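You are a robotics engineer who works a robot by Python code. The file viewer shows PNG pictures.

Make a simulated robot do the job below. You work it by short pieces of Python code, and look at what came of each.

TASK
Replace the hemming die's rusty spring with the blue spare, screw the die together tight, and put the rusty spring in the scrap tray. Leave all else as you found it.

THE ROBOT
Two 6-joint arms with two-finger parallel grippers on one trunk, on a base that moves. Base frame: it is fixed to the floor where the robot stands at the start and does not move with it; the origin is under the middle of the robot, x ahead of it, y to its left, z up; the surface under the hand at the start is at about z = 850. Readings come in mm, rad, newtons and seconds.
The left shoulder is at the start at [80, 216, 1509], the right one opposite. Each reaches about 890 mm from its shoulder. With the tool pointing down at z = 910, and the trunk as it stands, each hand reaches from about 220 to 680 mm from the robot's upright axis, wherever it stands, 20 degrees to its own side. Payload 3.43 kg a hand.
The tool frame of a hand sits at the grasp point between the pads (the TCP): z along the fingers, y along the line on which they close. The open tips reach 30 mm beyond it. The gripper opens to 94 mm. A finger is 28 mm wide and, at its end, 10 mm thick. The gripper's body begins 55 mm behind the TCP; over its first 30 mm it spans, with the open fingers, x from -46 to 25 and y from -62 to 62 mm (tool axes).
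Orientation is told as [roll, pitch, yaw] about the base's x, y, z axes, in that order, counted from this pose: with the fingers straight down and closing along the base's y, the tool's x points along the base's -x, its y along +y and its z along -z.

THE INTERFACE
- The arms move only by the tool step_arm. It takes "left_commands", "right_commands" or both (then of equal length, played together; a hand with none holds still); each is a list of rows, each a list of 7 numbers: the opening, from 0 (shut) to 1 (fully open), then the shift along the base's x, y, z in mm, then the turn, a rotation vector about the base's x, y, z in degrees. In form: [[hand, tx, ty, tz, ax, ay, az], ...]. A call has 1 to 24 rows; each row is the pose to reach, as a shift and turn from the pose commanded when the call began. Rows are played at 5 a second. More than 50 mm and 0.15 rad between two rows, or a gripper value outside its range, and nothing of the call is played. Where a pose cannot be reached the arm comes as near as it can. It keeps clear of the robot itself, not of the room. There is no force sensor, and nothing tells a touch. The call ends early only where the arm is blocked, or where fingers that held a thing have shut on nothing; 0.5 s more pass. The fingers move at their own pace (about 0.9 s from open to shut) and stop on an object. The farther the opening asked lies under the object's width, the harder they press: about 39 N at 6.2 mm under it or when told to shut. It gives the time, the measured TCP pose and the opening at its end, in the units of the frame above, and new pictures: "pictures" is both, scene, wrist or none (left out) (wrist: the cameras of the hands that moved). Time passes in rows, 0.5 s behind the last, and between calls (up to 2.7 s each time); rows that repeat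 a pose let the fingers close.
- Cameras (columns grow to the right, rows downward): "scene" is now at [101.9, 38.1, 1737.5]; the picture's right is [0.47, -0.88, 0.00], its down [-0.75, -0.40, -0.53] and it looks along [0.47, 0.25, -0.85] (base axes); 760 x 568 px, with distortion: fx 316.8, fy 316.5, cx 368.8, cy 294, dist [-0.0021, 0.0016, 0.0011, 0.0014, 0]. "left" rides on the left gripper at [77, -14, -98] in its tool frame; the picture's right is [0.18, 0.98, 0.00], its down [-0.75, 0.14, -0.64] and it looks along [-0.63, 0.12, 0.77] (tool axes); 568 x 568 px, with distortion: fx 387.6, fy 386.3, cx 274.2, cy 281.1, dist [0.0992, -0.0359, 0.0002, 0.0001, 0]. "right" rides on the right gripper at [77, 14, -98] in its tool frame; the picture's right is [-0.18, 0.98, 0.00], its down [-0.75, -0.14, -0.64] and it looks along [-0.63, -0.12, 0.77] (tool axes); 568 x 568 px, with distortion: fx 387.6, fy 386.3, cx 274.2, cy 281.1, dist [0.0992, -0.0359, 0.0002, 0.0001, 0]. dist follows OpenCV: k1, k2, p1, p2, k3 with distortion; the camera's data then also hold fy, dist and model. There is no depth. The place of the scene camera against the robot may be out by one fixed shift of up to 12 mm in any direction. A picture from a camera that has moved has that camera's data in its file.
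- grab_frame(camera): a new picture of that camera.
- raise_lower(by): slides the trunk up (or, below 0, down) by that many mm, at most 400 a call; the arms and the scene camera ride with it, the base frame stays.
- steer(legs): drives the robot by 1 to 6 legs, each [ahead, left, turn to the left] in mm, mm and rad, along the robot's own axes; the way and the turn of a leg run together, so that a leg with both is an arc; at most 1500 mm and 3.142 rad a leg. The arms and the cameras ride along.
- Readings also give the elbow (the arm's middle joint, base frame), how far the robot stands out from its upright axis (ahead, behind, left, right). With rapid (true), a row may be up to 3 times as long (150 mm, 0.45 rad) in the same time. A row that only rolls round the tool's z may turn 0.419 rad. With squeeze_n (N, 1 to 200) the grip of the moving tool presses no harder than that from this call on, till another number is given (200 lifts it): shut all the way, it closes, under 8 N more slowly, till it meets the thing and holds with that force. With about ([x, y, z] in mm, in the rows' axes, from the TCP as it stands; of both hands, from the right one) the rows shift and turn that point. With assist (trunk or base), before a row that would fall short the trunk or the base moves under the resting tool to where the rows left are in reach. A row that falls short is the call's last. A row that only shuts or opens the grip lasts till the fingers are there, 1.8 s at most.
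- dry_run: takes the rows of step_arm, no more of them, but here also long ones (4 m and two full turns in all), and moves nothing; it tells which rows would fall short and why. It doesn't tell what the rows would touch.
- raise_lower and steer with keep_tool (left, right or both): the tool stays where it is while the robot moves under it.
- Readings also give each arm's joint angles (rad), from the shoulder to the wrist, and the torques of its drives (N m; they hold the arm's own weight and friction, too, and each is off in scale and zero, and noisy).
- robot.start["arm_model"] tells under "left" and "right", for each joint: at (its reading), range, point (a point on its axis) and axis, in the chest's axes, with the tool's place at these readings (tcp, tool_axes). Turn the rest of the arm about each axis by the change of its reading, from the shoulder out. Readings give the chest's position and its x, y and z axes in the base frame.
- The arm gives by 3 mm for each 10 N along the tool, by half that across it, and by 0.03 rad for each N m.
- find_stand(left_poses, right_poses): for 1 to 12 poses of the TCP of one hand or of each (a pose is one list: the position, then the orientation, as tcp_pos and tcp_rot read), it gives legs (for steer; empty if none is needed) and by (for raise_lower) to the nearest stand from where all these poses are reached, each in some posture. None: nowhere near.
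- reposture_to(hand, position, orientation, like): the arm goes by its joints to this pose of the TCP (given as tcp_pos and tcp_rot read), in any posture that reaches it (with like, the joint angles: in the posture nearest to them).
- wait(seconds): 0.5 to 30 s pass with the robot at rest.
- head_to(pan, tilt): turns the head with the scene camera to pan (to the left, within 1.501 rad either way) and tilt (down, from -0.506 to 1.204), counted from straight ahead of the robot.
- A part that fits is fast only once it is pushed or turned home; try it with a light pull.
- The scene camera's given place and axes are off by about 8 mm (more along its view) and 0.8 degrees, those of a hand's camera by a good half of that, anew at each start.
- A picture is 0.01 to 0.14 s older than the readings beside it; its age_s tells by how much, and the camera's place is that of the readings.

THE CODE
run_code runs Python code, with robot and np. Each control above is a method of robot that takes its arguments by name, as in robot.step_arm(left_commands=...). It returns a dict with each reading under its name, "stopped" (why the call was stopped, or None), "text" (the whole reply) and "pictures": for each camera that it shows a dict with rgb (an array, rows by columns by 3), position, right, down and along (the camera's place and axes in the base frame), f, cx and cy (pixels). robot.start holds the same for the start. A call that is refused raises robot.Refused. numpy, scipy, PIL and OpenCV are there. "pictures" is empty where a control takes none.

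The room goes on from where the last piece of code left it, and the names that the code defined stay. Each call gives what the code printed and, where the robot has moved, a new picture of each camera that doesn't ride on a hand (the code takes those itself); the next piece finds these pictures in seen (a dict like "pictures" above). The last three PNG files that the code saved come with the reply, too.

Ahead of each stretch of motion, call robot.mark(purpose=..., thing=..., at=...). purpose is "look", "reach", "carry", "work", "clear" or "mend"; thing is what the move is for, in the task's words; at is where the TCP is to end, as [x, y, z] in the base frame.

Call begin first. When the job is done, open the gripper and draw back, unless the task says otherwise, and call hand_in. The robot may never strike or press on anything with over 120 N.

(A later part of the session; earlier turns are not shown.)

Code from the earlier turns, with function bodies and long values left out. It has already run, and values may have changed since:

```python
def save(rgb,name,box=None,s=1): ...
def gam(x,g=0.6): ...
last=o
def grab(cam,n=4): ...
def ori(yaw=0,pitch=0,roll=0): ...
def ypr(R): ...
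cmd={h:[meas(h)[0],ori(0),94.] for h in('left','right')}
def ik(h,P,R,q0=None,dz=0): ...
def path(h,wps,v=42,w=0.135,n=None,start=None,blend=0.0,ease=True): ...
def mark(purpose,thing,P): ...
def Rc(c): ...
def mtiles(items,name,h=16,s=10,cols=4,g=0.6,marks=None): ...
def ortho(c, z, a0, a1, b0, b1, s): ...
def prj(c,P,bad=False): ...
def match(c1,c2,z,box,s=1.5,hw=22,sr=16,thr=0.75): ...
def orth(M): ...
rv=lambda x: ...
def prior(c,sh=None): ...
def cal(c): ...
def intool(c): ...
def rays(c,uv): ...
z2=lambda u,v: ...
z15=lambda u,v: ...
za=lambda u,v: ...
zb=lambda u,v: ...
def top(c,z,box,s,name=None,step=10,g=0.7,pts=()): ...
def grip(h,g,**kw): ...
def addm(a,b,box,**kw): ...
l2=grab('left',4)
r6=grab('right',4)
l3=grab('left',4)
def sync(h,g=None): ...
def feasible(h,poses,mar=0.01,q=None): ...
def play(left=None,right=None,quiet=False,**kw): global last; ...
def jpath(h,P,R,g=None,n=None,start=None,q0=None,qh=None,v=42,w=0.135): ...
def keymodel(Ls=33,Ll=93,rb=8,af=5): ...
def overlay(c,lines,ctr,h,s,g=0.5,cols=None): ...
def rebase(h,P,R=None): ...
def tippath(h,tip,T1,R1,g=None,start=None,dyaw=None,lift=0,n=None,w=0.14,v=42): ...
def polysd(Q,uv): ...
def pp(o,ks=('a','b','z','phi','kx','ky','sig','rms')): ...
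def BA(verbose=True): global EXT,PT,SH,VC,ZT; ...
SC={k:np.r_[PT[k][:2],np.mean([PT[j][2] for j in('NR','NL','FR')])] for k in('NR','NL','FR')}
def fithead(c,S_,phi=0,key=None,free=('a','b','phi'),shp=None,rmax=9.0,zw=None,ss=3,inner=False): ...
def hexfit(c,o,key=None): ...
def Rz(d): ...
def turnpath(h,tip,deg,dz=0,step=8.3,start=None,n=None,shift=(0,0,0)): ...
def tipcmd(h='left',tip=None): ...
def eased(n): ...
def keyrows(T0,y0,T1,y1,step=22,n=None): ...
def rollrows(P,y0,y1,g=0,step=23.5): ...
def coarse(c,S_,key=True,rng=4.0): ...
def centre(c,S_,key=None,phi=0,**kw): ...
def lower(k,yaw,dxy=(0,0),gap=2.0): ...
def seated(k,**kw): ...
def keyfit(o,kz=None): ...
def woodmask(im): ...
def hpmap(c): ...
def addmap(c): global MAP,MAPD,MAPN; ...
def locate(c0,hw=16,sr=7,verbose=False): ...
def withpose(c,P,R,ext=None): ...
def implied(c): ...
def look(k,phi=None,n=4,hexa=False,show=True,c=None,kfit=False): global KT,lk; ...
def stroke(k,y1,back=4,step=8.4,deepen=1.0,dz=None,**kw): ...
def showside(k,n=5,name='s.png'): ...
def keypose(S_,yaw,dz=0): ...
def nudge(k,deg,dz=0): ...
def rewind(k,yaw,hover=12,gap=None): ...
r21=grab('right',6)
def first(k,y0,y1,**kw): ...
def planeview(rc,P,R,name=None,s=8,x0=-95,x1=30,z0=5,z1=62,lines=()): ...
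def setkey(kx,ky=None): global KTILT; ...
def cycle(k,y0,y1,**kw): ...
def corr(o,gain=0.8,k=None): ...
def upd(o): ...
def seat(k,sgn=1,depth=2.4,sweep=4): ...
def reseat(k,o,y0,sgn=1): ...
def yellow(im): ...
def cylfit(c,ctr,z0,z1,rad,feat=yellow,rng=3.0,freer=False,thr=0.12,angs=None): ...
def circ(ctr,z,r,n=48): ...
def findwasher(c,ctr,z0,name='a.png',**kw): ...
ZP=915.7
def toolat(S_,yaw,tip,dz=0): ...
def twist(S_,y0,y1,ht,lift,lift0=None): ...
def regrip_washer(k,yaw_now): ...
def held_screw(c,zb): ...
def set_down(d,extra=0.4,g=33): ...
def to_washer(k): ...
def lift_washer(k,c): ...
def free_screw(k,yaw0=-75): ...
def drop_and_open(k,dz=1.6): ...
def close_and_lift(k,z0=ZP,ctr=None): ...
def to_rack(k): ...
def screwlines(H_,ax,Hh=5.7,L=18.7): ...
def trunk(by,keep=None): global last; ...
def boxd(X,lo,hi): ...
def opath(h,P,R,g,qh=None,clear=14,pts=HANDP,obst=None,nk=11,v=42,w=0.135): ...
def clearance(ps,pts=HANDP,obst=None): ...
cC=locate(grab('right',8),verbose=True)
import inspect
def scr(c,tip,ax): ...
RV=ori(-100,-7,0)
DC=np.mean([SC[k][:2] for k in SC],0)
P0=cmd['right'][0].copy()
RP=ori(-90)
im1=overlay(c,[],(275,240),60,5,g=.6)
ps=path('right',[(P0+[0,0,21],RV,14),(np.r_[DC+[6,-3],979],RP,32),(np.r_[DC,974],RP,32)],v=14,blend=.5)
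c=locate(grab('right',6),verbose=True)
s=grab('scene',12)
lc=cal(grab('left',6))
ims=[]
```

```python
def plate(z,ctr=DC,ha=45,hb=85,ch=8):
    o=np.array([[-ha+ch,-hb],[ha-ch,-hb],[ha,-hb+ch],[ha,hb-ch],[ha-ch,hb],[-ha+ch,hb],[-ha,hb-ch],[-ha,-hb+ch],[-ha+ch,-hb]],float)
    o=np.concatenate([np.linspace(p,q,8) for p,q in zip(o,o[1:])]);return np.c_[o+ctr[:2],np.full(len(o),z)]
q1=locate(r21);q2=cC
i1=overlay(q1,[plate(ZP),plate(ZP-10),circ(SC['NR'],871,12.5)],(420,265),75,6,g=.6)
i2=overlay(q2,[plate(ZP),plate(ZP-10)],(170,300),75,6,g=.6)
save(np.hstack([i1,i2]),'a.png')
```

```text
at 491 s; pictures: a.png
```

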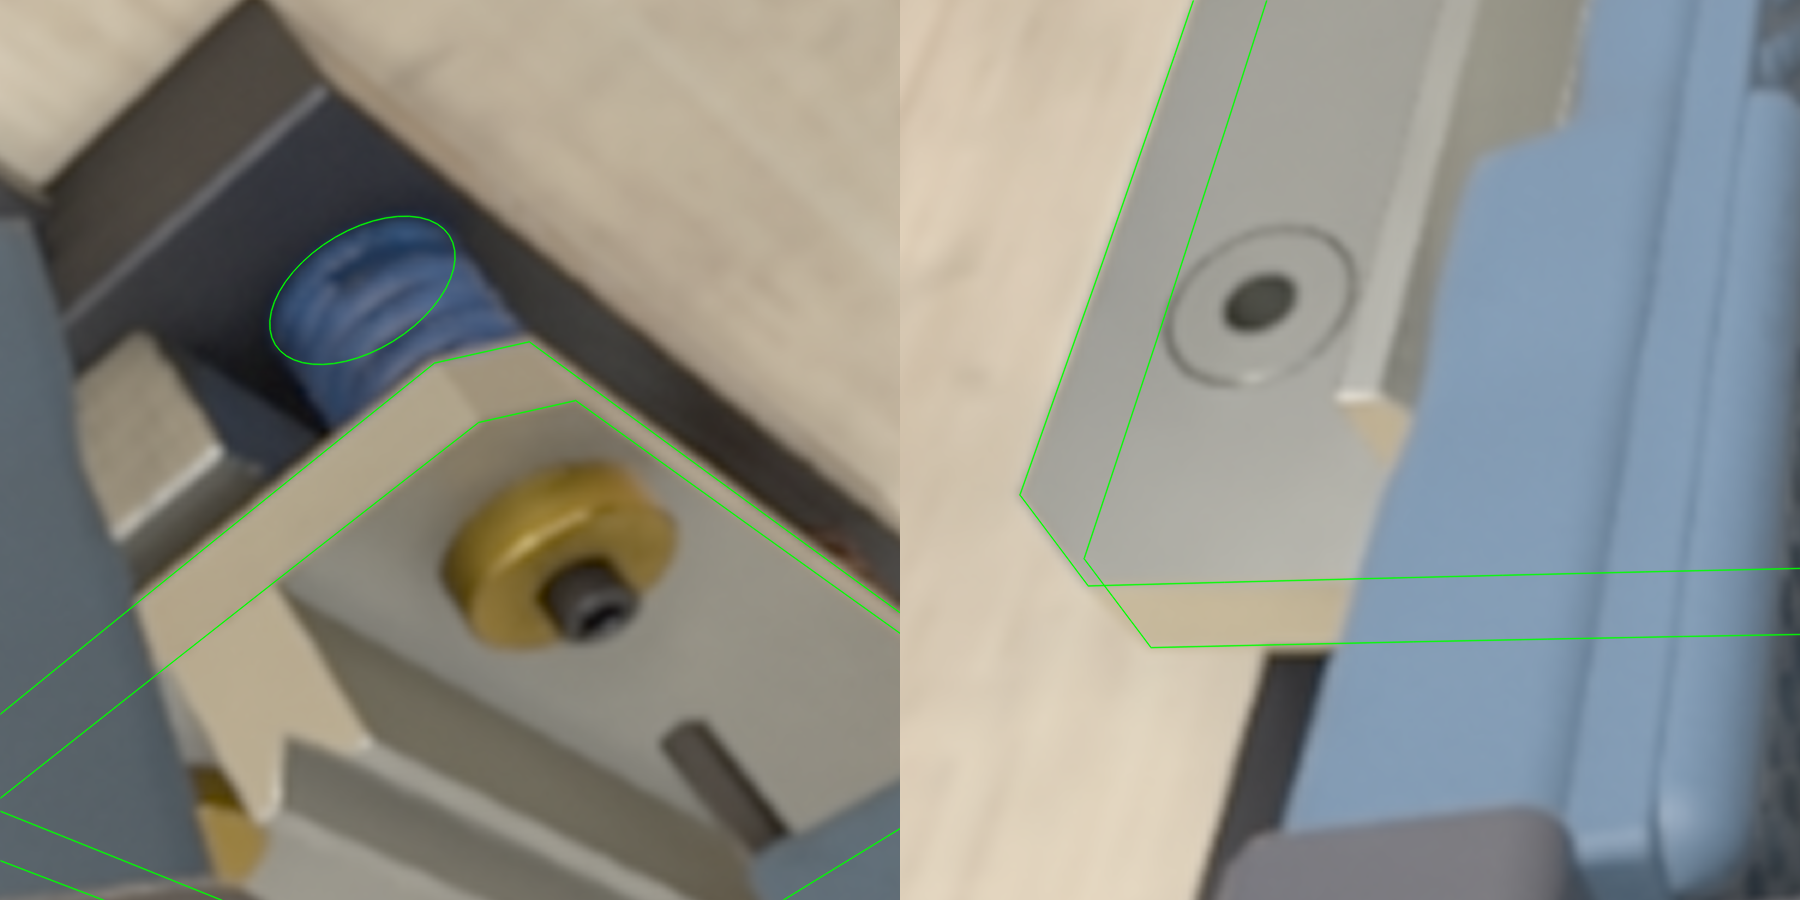

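```python
G=np.r_[DC+[-0.6,-0.6],947.6]
play(right=path('right',[(G,RP,26)],v=8))
c=locate(grab('right',6),verbose=True);print(c['P']-np.r_[DC,947.6],ypr(c['R']))
def dieov(c,ctr=DC,z=ZP,s=2):
    L=[plate(z,ctr)]+[circ(SC[k][:2]-DC+ctr[:2],z,7.6) for k in SC]+[np.linspace([ctr[0]+e,ctr[1]-85,z+23.3],[ctr[0]+e,ctr[1]+85,z+23.3],20) for e in(-8,8)]
    return overlay(c,L,(284,200),284,s,g=.9)[int(84*s):int(484*s)]
save(dieov(c,s=3),'a.png')
```

```text
right t 492.2 pos [609.303 299.82  947.9  ] ypr [-89.725  -0.115   0.115] err [ 0.746 -1.324  0.3  ] [-0.114 -0.115  0.275] open 25.1 
   q [-0.279, 0.188, 0.0, 1.695, 0.0, -1.881, 1.847] tau [1.06, 10.36, -0.89, 7.49, 0.11, -0.02, -0.22] chest z 1438.3
locate n 99 rms 0.87 [-0.131  0.297  0.008  0.096  0.048 -0.095] sd [0.122 0.095 0.073 0.049 0.036 0.023]
[-0.115 -1.198 -0.195] [-89.849   0.119   0.029]
at 492 s; pictures: scene, a.png
```

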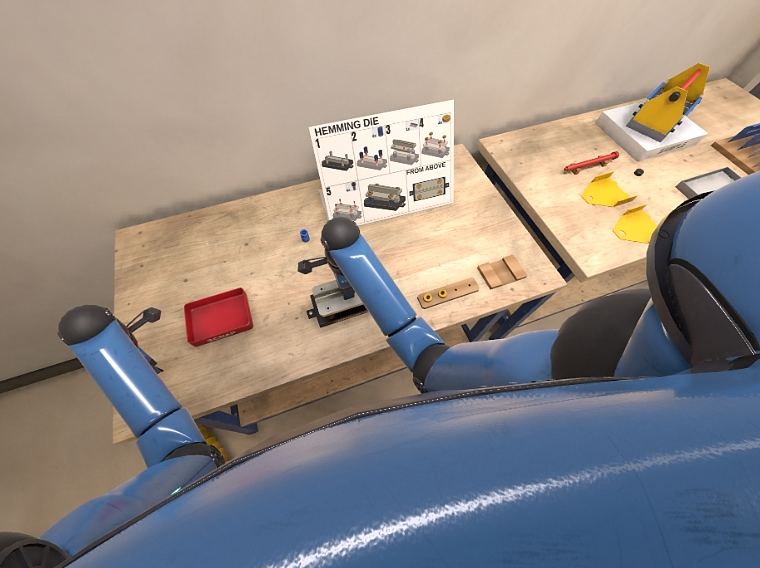

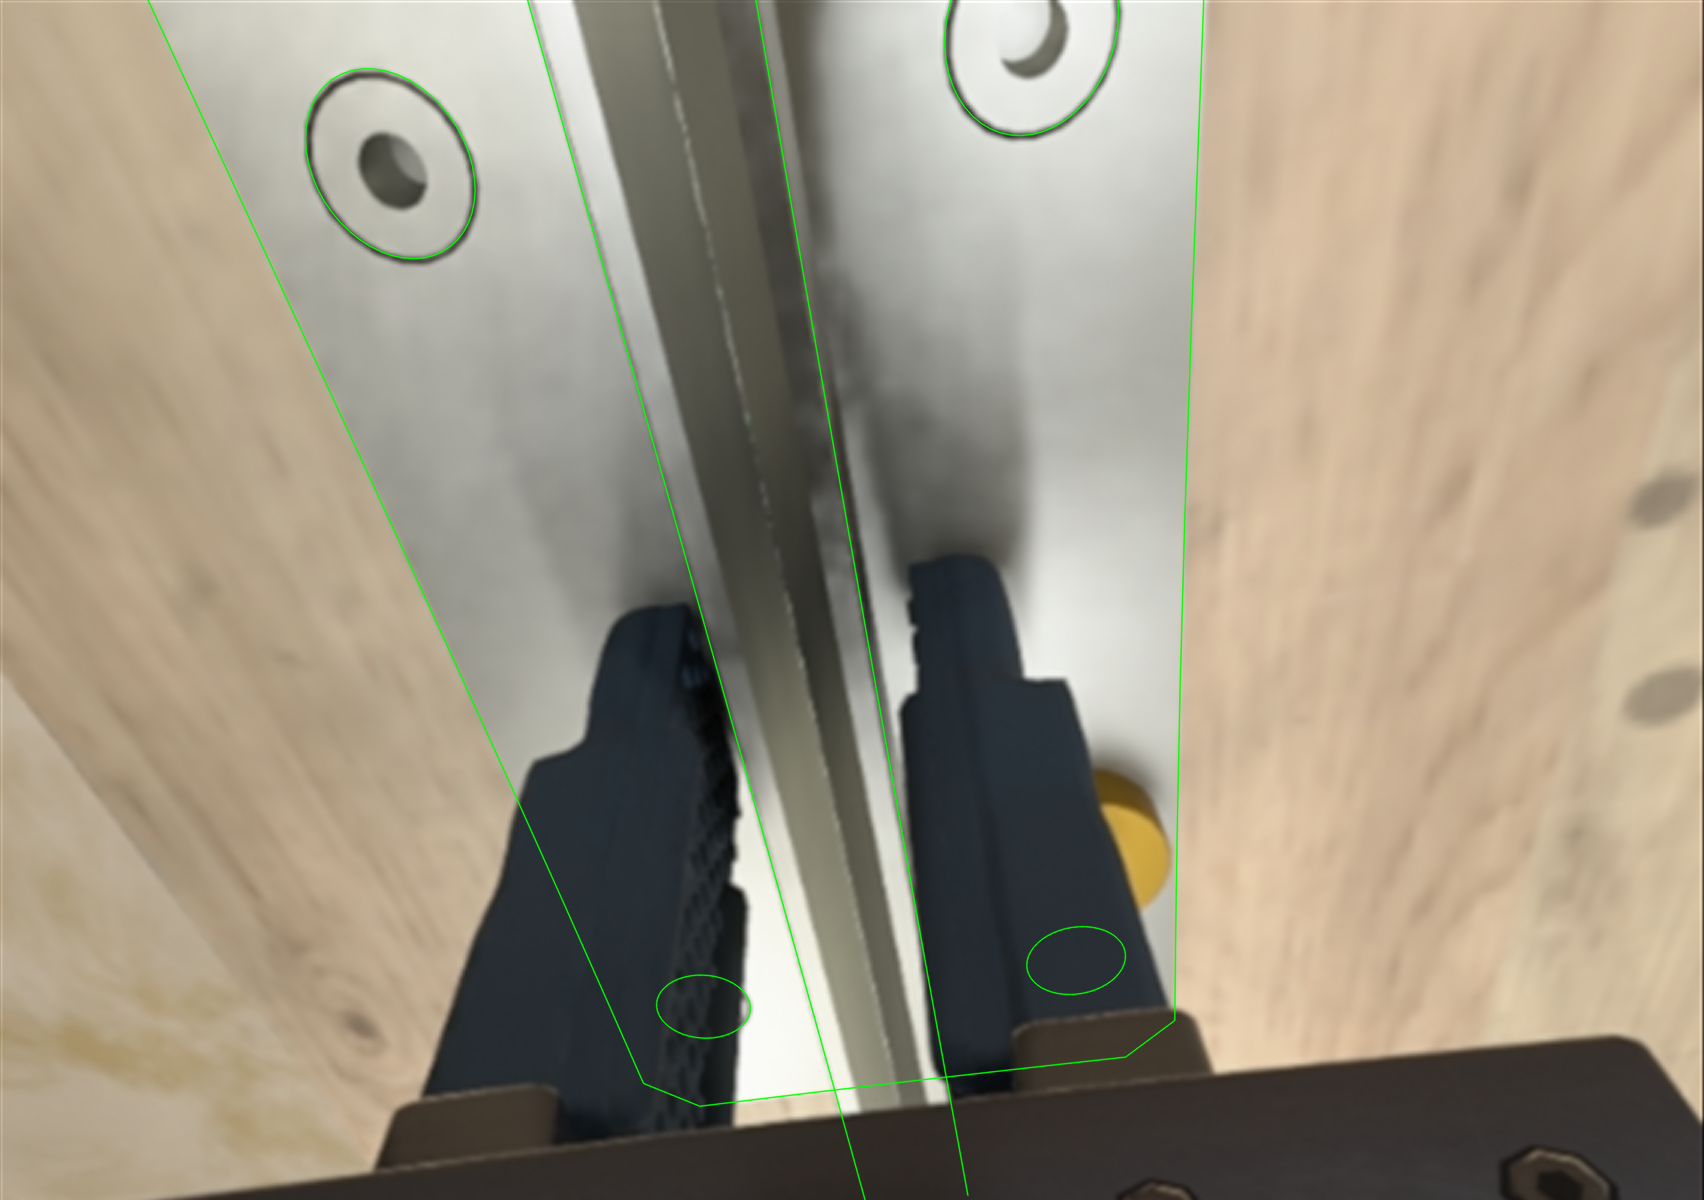

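```python
cPopen=c
grip('right',0,squeeze_n=200)
cP1=locate(grab('right',10),verbose=True);print(cP1['P']-np.r_[DC,947.6],ypr(cP1['R']));tP=np.array(last['right_joint torques'])
mark('carry','top plate of the die',G+[0,0,28])
play(right=[(G+[0,0,z],RP,0) for z in(1,3,5.5,8,9)])
c=locate(grab('right',6),verbose=True);print(c['P']-cP1['P'],ypr(c['R']),np.array(last['right_joint torques'])-tP)
save(np.vstack([cP1['rgb'][:330],c['rgb'][:330]]),'a.png',None,2.2)
```

```text
right t 492.8 pos [609.4   299.845 948.   ] ypr [-89.84   -0.115   0.115] err [ 0.843 -1.299  0.4  ] [-0.114 -0.115  0.16 ] open 15.9 
   q [-0.281, 0.188, 0.0, 1.696, 0.0, -1.881, 1.85] tau [1.29, 8.97, -0.64, 6.39, 0.45, -0.58, -0.29] chest z 1438.3
locate n 105 rms 0.9 [-0.171  0.288 -0.001  0.103  0.043 -0.07 ] sd [0.119 0.093 0.075 0.047 0.034 0.023]
[-0.074 -1.159 -0.152] [-89.929   0.125   0.032]
right t 494.0 pos [608.291 301.311 950.   ] ypr [-90.069   0.     -0.115] err [-0.267  0.168 -6.6  ] [ 0.     0.115 -0.069] open 15.9 
   q [-0.281, 0.188, 0.0, 1.707, -0.002, -1.895, 1.852] tau [0.86, 16.3, -1.2, 11.74, 0.34, -0.6, -0.34] chest z 1436.7
locate n 112 rms 0.95 [ 0.221 -0.047 -0.25   0.021  0.121  0.004] sd [0.112 0.081 0.066 0.041 0.033 0.021]
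[0.214 0.06  2.192] [-90.046   0.044  -0.222] [-0.43  7.33 -0.56  5.35 -0.11 -0.02 -0.05]
at 494 s; pictures: scene, a.png
```

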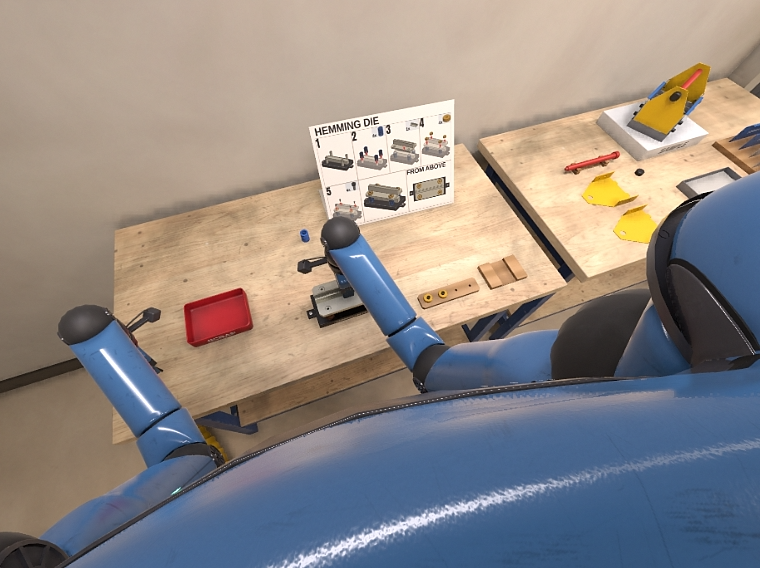

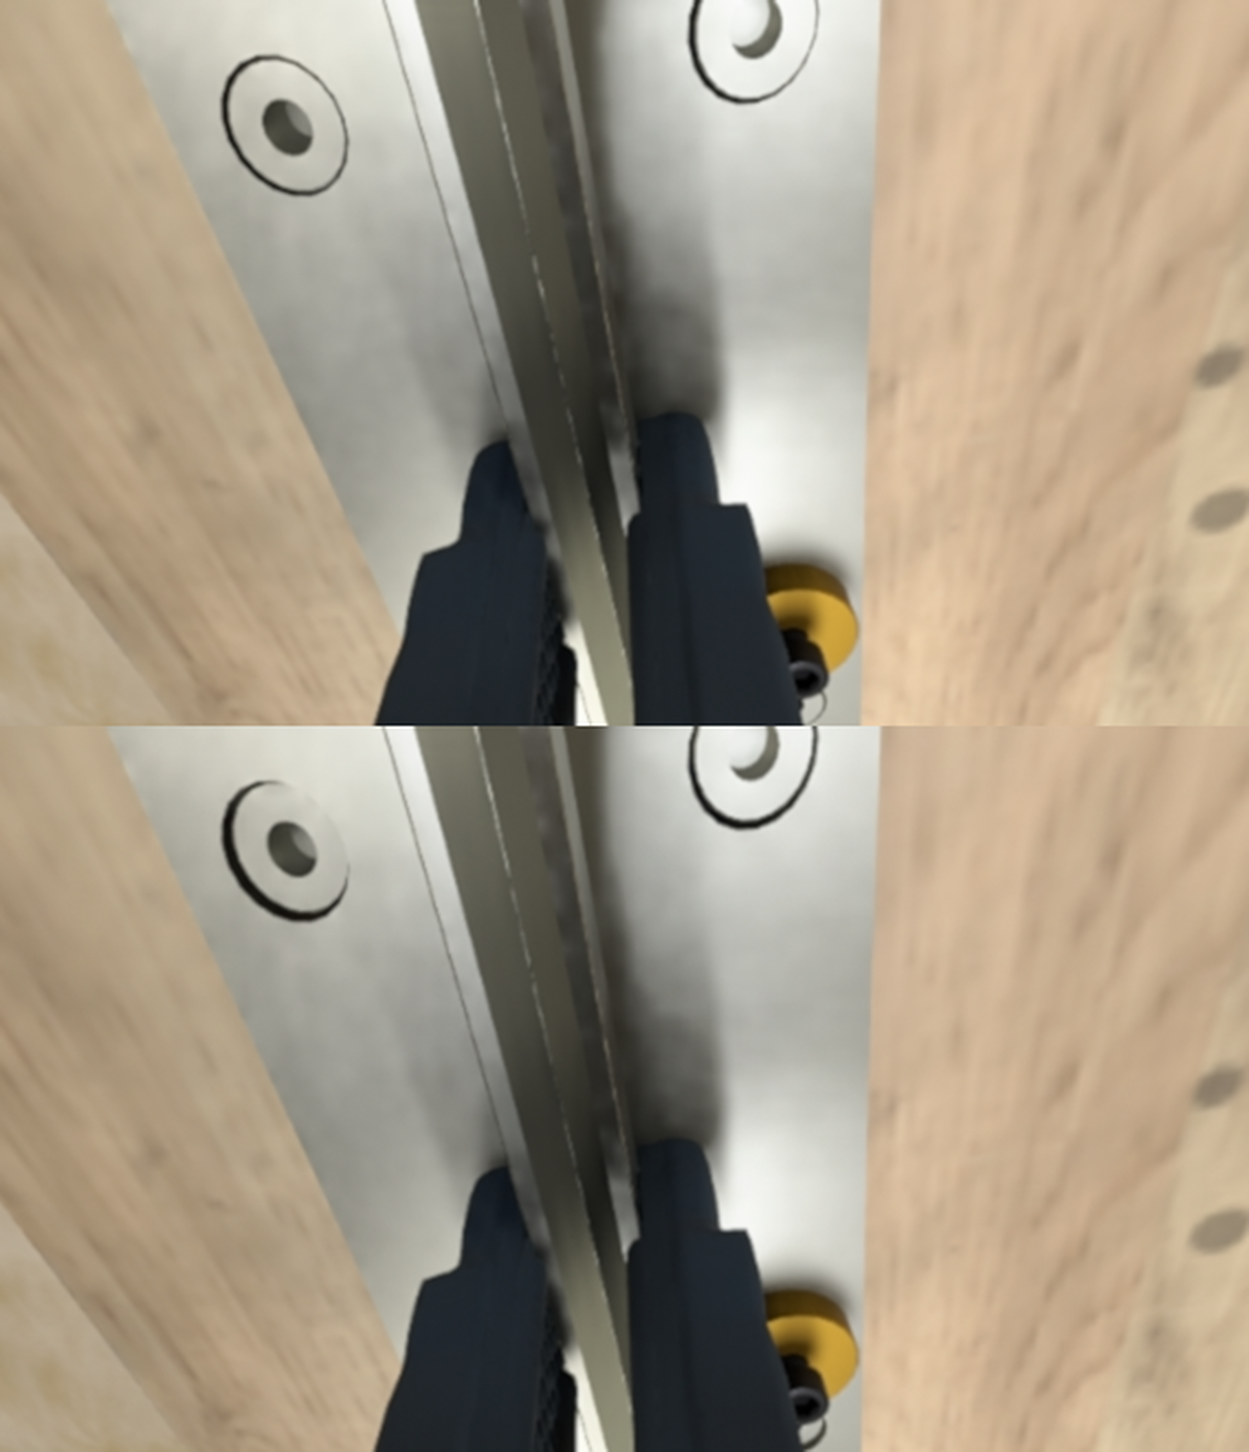

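```python
cP2=c
play(right=[(G+[0,0,z],RP,0) for z in(10.5,13,16,19,21)])
c=locate(grab('right',6),verbose=True);cP3=c;print(c['P']-cP1['P'],ypr(c['R']),np.array(last['right_joint torques'])-tP)
save(np.vstack([cP1['rgb'][:330],c['rgb'][:330]]),'a.png',None,2.2)
```

```text
right t 496.1 pos [609.019 301.296 967.9  ] ypr [-89.782   0.      0.057] err [ 0.461  0.152 -0.7  ] [ 0.    -0.057  0.218] open 15.9 
   q [-0.281, 0.199, 0.0, 1.751, 0.0, -1.948, 1.848] tau [1.08, 16.66, -1.08, 12.28, 0.14, -0.11, -0.18] chest z 1436.8
locate n 126 rms 0.7 [ 0.313  0.007  0.354  0.086  0.058 -0.048] sd [0.119 0.082 0.066 0.036 0.031 0.018]
[-0.51  -0.156 20.818] [-89.857   0.135  -0.097] [-0.21  7.69 -0.44  5.89 -0.31  0.47  0.11]
at 496 s; pictures: scene, a.png
```

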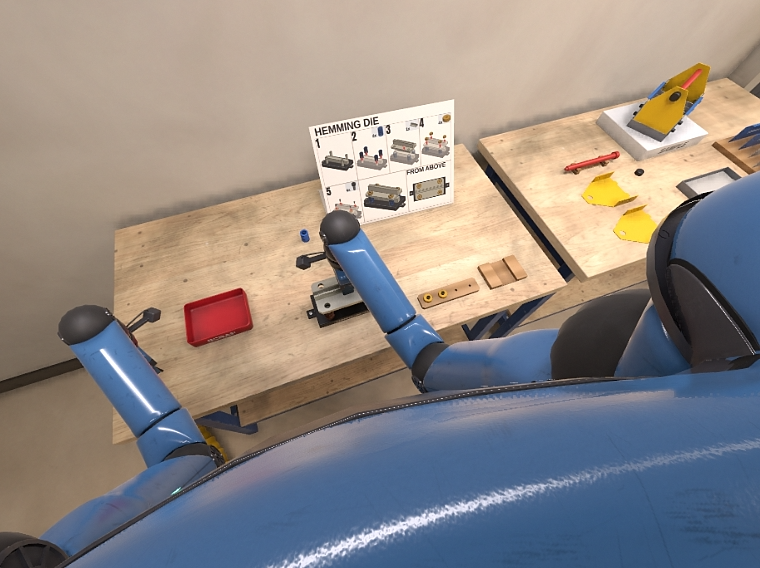

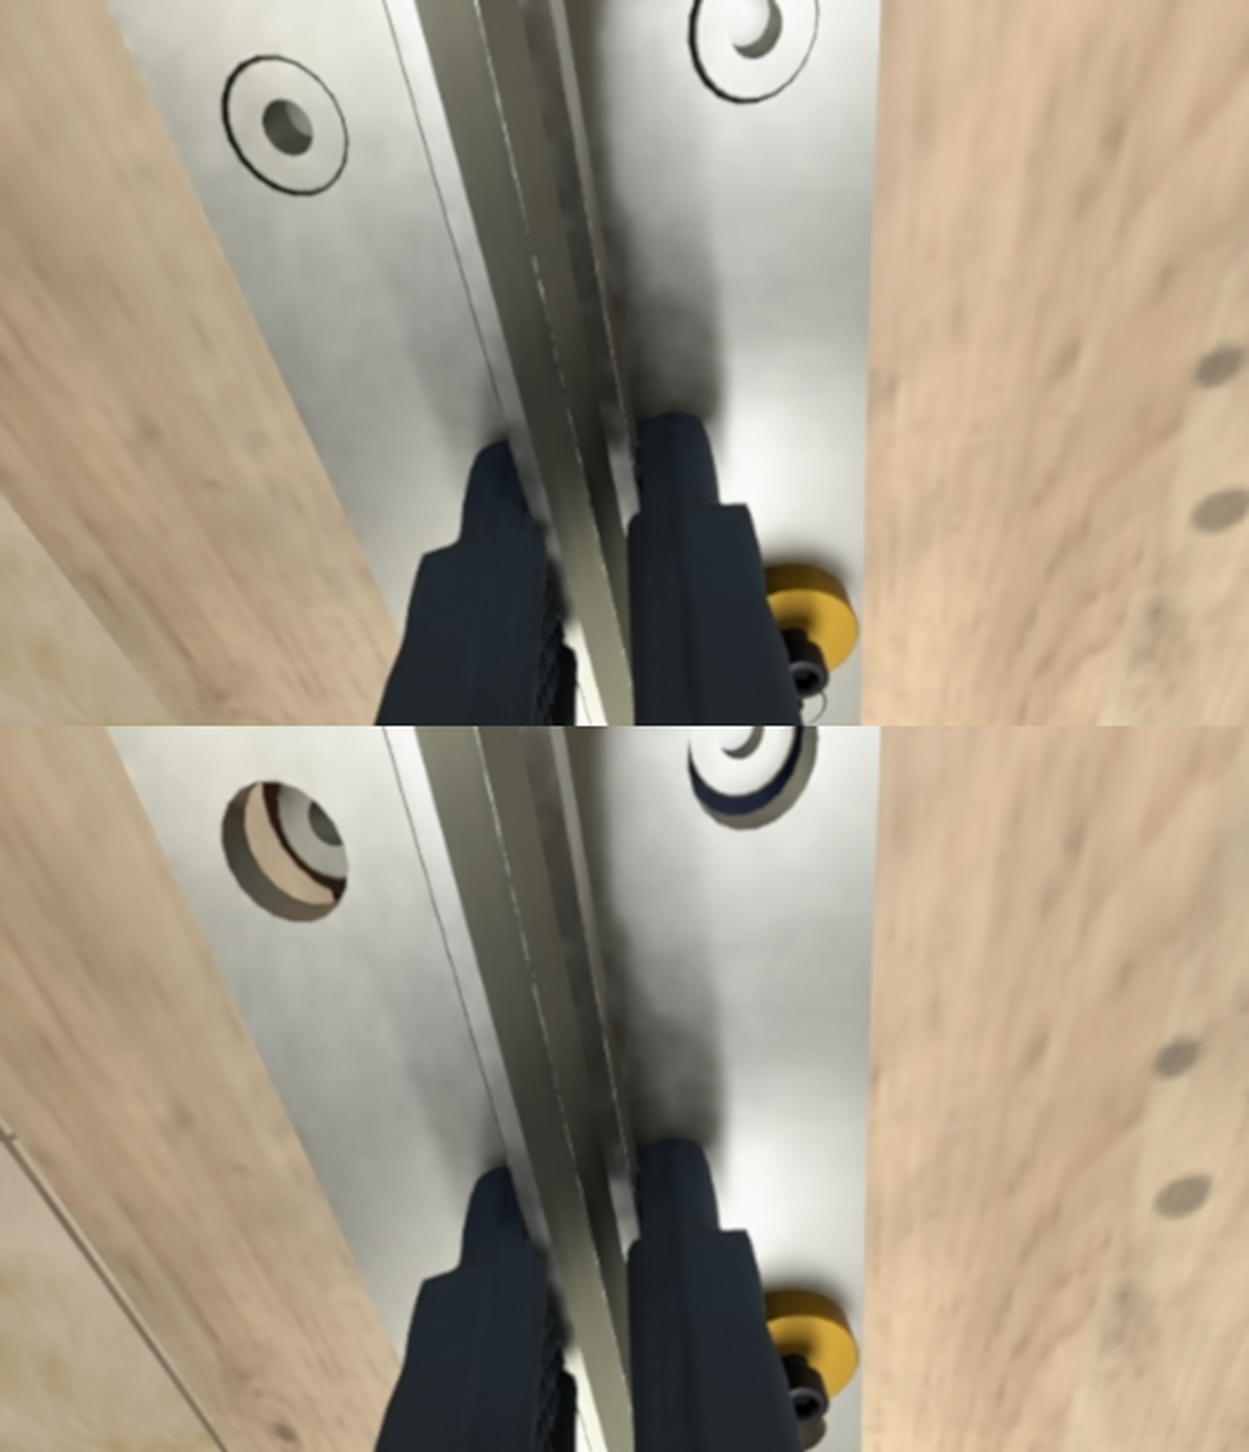

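```python
PB=np.array([716.5,G[1],891.3])
mark('carry','top plate of the die',PB)
P0=cmd['right'][0]
ps=path('right',[(P0+[30,0,5],RP,0),(np.r_[PB[0]-3,PB[1],973],RP,0),(np.r_[PB[:2],950],RP,0),(PB+[0,0,8],RP,0)],v=17,blend=.7)+[(PB+[0,0,4],RP,0),(PB+[0,0,2],RP,0)]
for P,R,g in ps: print(np.round(P,1))
play(right=ps)
c=locate(grab('right',6),verbose=True);print(c['P']-PB,ypr(c['R']),np.array(last['right_joint torques'])-tP)
save(np.vstack([cP1['rgb'][:330],c['rgb'][:330]]),'a.png',None,2)
```

```text
[617.4 301.1 970.1]
[633.5 301.1 972.5]
[649.7 301.1 973.5]
[666.  301.1 973.4]
[682.3 301.1 973.2]
[698.6 301.1 973.1]
[711.3 301.1 969. ]
[715.6 301.1 955.5]
[716.5 301.1 939.2]
[716.5 301.1 922.9]
[716.5 301.1 906.6]
[716.5 301.1 899.3]
[716.5 301.1 895.3]
[716.5 301.1 893.3]
right t 499.3 pos [716.548 302.88  893.4  ] ypr [-89.782   0.      0.057] err [0.048 1.736 0.1  ] [ 0.    -0.057  0.218] open 15.9 
   q [-0.225, 0.492, 0.0, 1.077, 0.0, -1.566, 1.792] tau [1.61, 23.54, -0.91, 12.46, 0.09, -0.12, -0.17] chest z 1436.8
locate n 35 rms 1.32 [ 0.198 -0.421 -0.429  0.036  0.094 -0.112] sd [0.134 0.119 0.31  0.093 0.125 0.044]
[0.005 0.447 1.317] [-89.863   0.094  -0.118] [ 0.32 14.57 -0.27  6.07 -0.36  0.46  0.12]
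at 499 s; pictures: scene, a.png
```

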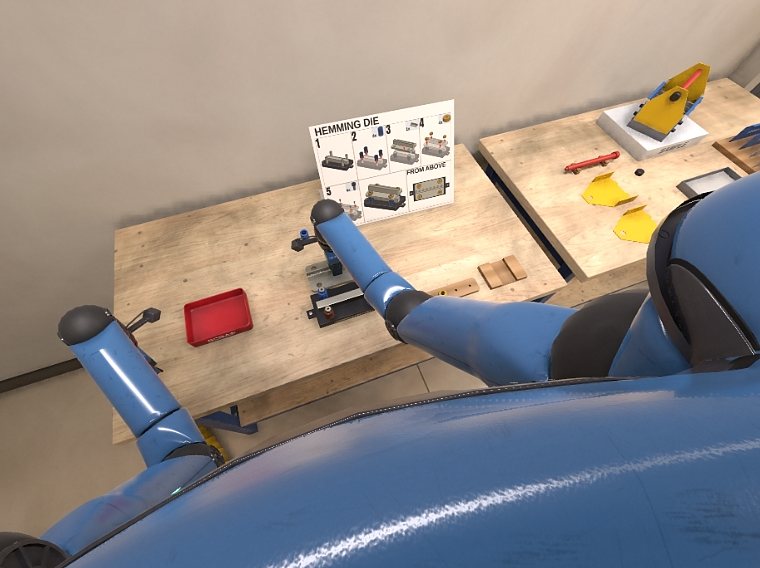

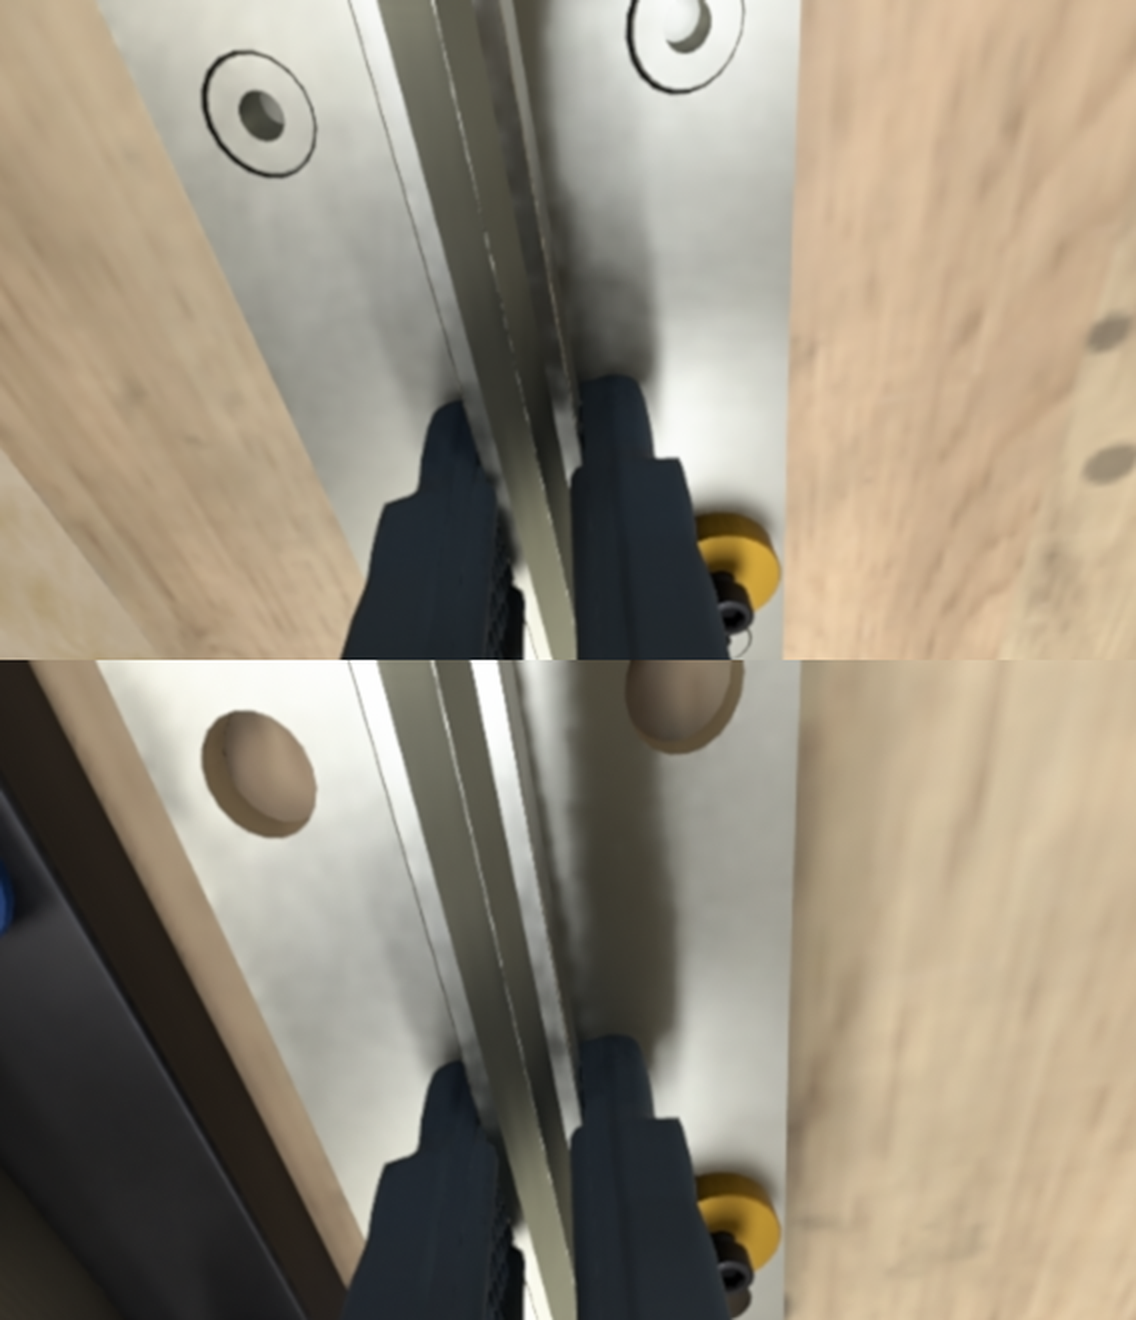

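```python
play(right=[(PB+[0,0,z],RP,0) for z in(.7,-.6,-1.6)])
c=locate(grab('right',6));cP4=c;print(c['P']-PB,ypr(c['R']),np.array(last['right_joint torques'])-tP)
mark('clear','top plate of the die',PB+[0,0,60])
grip('right',28)
cP5=locate(grab('right',6));print(cP5['P']-PB,ypr(cP5['R']))
save(np.vstack([cP4['rgb'][:330],cP5['rgb'][:330]]),'a.png',None,1.6)
s=grab('scene',8);save(s['rgb'],'b.png',(280,215,400,335),8)
for dz in(0,-50,-100):
  for tilt in(15,20,25,30,35,40):
    R=ori(14,-tilt);P=np.array([866,354,872.])-R@[0,0,16]
    q,e,m=ik('right',P,R,None,dz);print(dz,tilt,np.round(R[:,2],2),np.round(q,2),e,m)
for P in([680,605,900],[680,605,960],[579,362,915],[579,362,968]):
    for y in(0,40): print(P,y,ik('right',np.array(P,float),ori(y,-15 if P[1]>400 else 0)))
```

```text
right t 500.1 pos [717.016 302.279 891.   ] ypr [-89.782   0.      0.057] err [0.516 1.135 1.3  ] [ 0.    -0.057  0.218] open 15.9 
   q [-0.225, 0.496, 0.0, 1.065, 0.0, -1.559, 1.792] tau [1.17, 22.0, -0.72, 11.03, 0.09, -0.01, -0.32] chest z 1439.3
[0.269 0.674 0.085] [-89.945  -0.012  -0.038] [-0.12 13.03 -0.08  4.64 -0.36  0.57 -0.03]
right t 501.6 pos [715.931 301.684 889.9  ] ypr [-89.782   0.      0.057] err [-0.569  0.54   0.2  ] [ 0.    -0.057  0.218] open 27.9 
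   q [-0.223, 0.497, 0.0, 1.056, 0.002, -1.552, 1.792] tau [1.42, 15.37, -1.08, 7.15, 0.08, 0.05, -0.23] chest z 1437.6
[-0.674  0.319 -1.288] [-89.889   0.079  -0.047]
0 15 [ 0.25  0.06 -0.97] [-0.25  0.94  0.    0.22 -0.   -0.82  0.01] 26.17 0.183
0 20 [ 0.33  0.08 -0.94] [-0.25  0.92  0.    0.22 -0.   -0.75  0.01] 16.01 0.183
0 25 [ 0.41  0.1  -0.91] [-0.25  0.91  0.    0.22 -0.   -0.67  0.01] 6.59 0.183
0 30 [ 0.49  0.12 -0.87] [-0.25  0.81  0.    0.37 -0.   -0.67  0.01] 0.0 0.339
0 35 [ 0.56  0.14 -0.82] [-0.25  0.7   0.    0.56 -0.01 -0.65  0.01] 0.0 0.521
0 40 [ 0.62  0.16 -0.77] [-0.25  0.64  0.    0.64 -0.01 -0.58  0.01] 0.0 0.608
-50 15 [ 0.25  0.06 -0.97] [-0.25  1.01  0.    0.22 -0.   -0.95  0.01] 6.89 0.183
-50 20 [ 0.33  0.08 -0.94] [-0.25  0.88  0.    0.46 -0.   -1.    0.01] 0.0 0.43
-50 25 [ 0.41  0.1  -0.91] [-0.25  0.76  0.    0.67 -0.   -1.    0.01] 0.0 0.638
-50 30 [ 0.49  0.12 -0.87] [-0.25  0.68  0.    0.8  -0.   -0.95  0.01] 0.0 0.76
-50 35 [ 0.56  0.14 -0.82] [-0.25  0.62  0.    0.88 -0.   -0.89  0.01] 0.0 0.845
-50 40 [ 0.62  0.16 -0.77] [-0.25  0.56  0.    0.94 -0.01 -0.8   0.01] 0.0 0.903
-100 15 [ 0.25  0.06 -0.97] [-0.25  0.91  0.    0.59 -0.   -1.24  0.01] 0.0 0.553
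-100 20 [ 0.33  0.08 -0.94] [-0.25  0.8   0.    0.78 -0.   -1.23  0.01] 0.0 0.741
-100 25 [ 0.41  0.1  -0.91] [-0.25  0.72  0.    0.9  -0.   -1.19  0.01] 0.0 0.815
-100 30 [ 0.49  0.12 -0.87] [-0.25  0.66  0.    1.   -0.   -1.13  0.01] 0.0 0.875
-100 35 [ 0.56  0.14 -0.82] [-0.25  0.6   0.    1.07 -0.   -1.06  0.01] 0.0 0.949
-100 40 [ 0.62  0.16 -0.77] [-0.25  0.54  0.    1.13 -0.01 -0.97  0.01] 0.0 1.035
[680, 605, 900] 0 (array([-0.784,  0.931,  0.   ,  0.256, -0.217, -1.011,  0.884]), 0.0, 0.221)
[680, 605, 900] 40 (array([-0.727,  0.759,  0.   ,  0.602, -0.008, -1.099,  0.032]), 0.0, 0.567)
[680, 605, 960] 0 (array([-0.784,  0.761,  0.   ,  0.792, -0.187, -1.368,  0.805]), 0.0, 0.639)
[680, 605, 960] 40 (array([-0.727,  0.695,  0.   ,  0.914, -0.007, -1.347,  0.03 ]), 0.0, 0.661)
[579, 362, 915] 0 (array([-0.441,  0.159,  0.   ,  1.634,  0.   , -1.794,  0.442]), 0.0, 0.213)
[579, 362, 915] 40 (array([-0.441,  0.159,  0.   ,  1.634,  0.   , -1.794, -0.256]), 0.0, 0.213)
[579, 362, 968] 0 (array([-0.441,  0.186,  0.   ,  1.767,  0.   , -1.954,  0.442]), 0.0, 0.053)
[579, 362, 968] 40 (array([-0.441,  0.186,  0.   ,  1.768,  0.   , -1.954, -0.256]), 0.0, 0.053)
at 502 s; pictures: scene, a.png, b.png
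```

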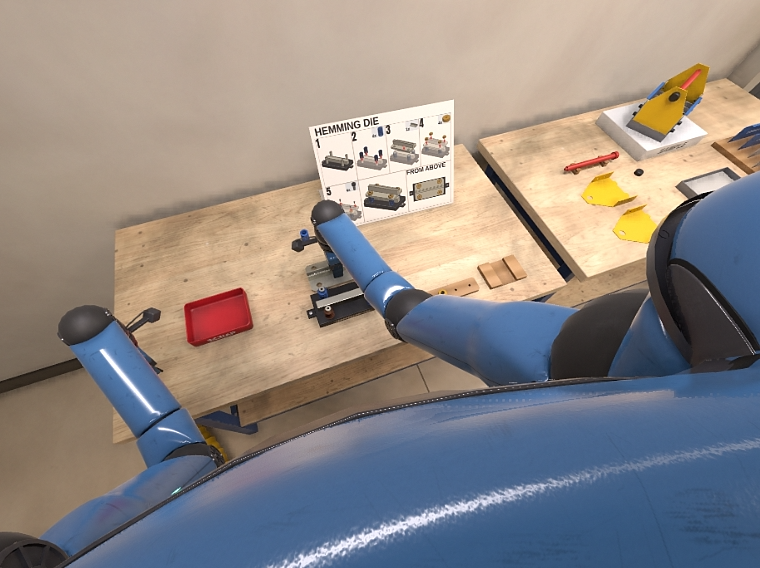

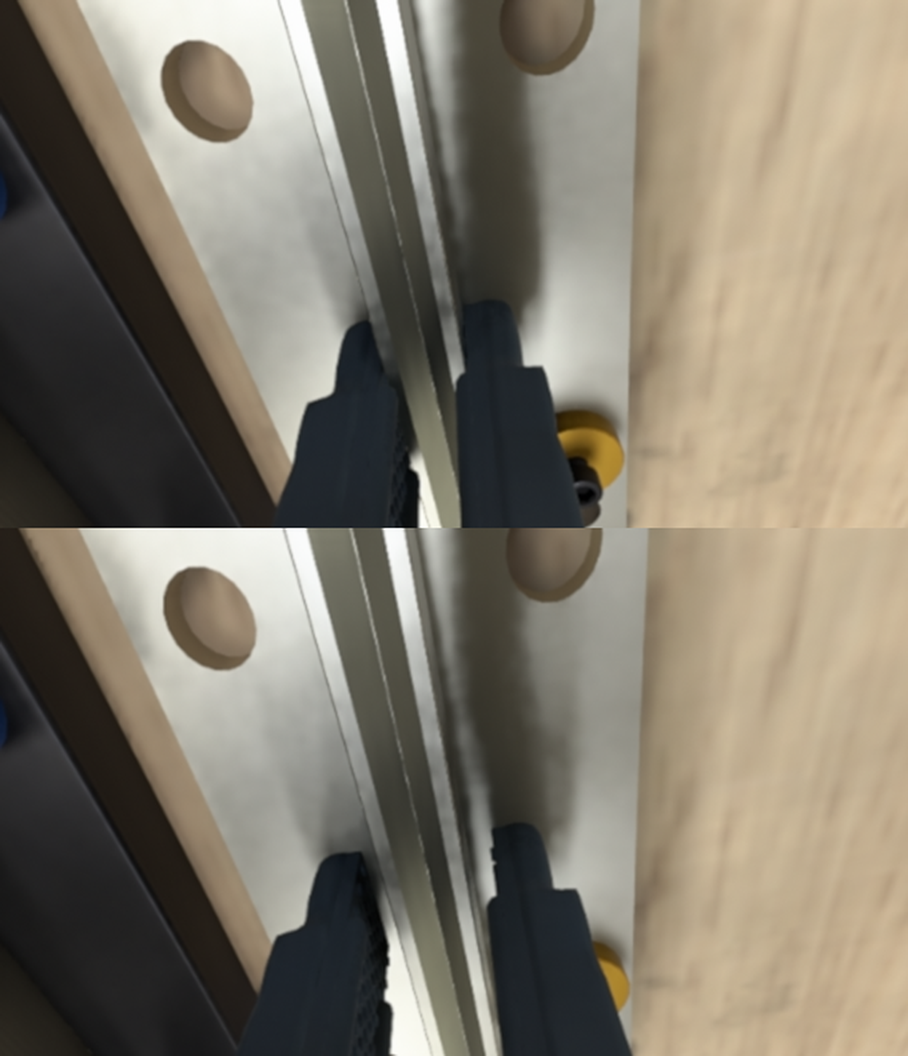

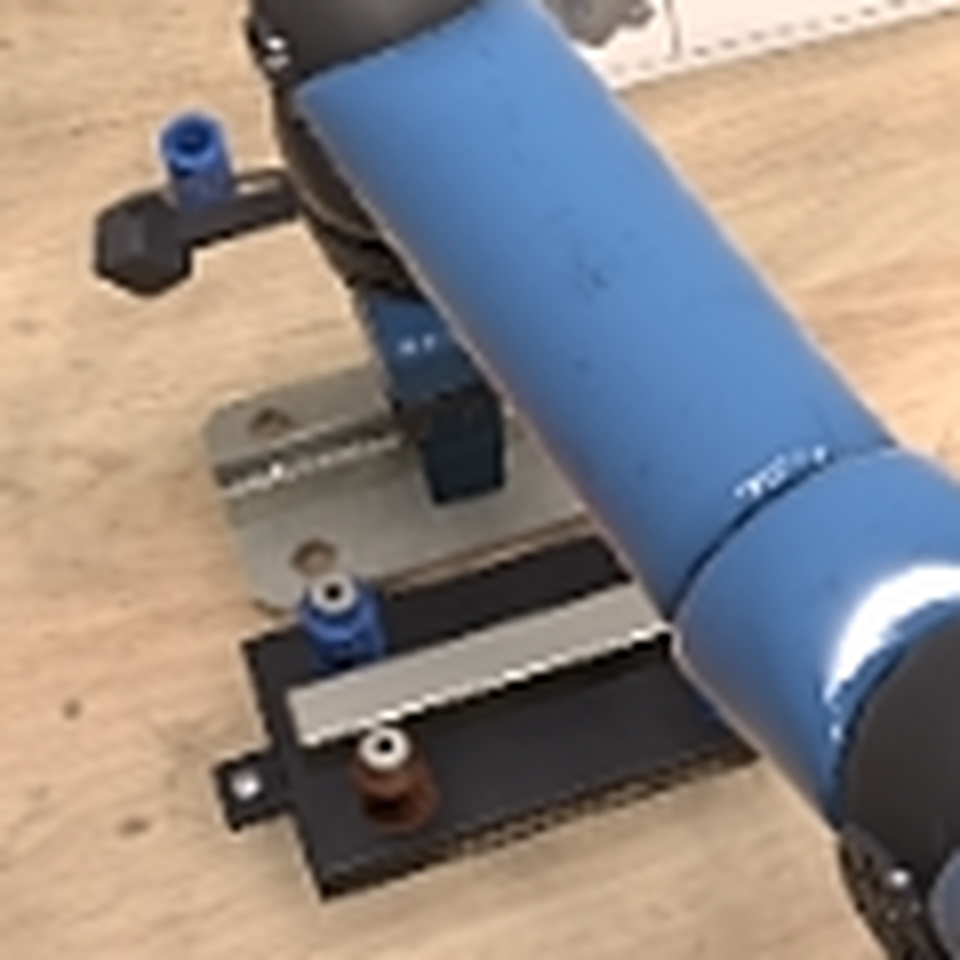

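```python
PLC=(cP4['P']+cP4['R']@(cP1['R'].T@(np.r_[DC,ZP]-cP1['P'])));print('plate centre',PLC)
RS1=ori(0,-15);gp=np.array([-3,0,18.]);GS=np.r_[SC['NL'][:2],894]-RS1@gp;print(GS)
P0=cmd['right'][0].copy()
mark('reach','rusty spring',GS)
ps=path('right',[(P0+[0,0,34],RP,28),(np.array([690,312,962.]),ori(-65,-4),34),(np.array([600,350,968.]),ori(-15,-13),40),(GS+[0,0,47],RS1,40)],v=24,w=0.135,blend=.5)
for P,R,g in ps: print(np.round(P,1),np.round(ypr(R),1),round(g,1))
play(right=ps)
c=locate(grab('right',6),verbose=True);cS0=c;print(c['P']-cmd['right'][0],ypr(c['R']))
L=[circ(SC[k],z,r) for k in('NL','FL') for z,r in((871,12),(905.7,12),(ZP,7.2))]
save(overlay(c,L,(284,220),200,3,g=.7),'a.png')
```

```text
plate centre [716.804 302.901 859.634]
[571.741 362.003 910.61 ]
[716.5 301.1 902.2] [-90.   0.   0.] 28.0
[715.2 301.7 922.8] [-89.7  -0.1   0. ] 28.1
[708.5 304.4 935.3] [-82.5  -1.2   0.2] 29.8
[700.9 307.6 946.3] [-75.2  -2.4   0.2] 31.5
[693.2 310.7 957.2] [-68.   -3.5   0.1] 33.3
[682.5 315.2 962.5] [-60.9  -4.7   0.3] 34.5
[669.6 320.6 963.4] [-53.7  -6.    0.7] 35.4
[656.6 326.1 964.2] [-46.6  -7.3   0.9] 36.2
[643.7 331.6 965.1] [-39.4  -8.6   1. ] 37.1
[630.7 337.  966. ] [-32.2 -10.    0.9] 38.0
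[617.8 342.5 966.8] [-25.  -11.3   0.6] 38.8
[604.9 348.  967.6] [-17.7 -12.5   0.2] 39.7
[591.5 353.6 964.9] [-10.5 -13.6   0.1] 40.0
[577.9 359.4 959.9] [ -3.3 -14.6   0. ] 40.0
[571.7 362.  957.6] [ -0. -15.  -0.] 40.0
right t 505.0 pos [570.869 361.476 958.3  ] ypr [  0.229 -14.954   0.229] err [-0.872 -0.528  0.69 ] [0.221 0.046 0.288] open 41.3 
   q [-0.513, 0.031, 0.0, 1.906, -0.124, -1.707, 0.478] tau [1.54, 7.82, -0.54, 7.37, 0.04, 0.43, -0.17] chest z 1437.6
locate n 151 rms 0.53 [ 0.184  0.649  0.229 -0.079  0.031  0.017] sd [0.05  0.063 0.08  0.014 0.024 0.012]
[-0.58   0.353  1.545] [  0.197 -14.861   0.125]
at 505 s; pictures: scene, a.png
```

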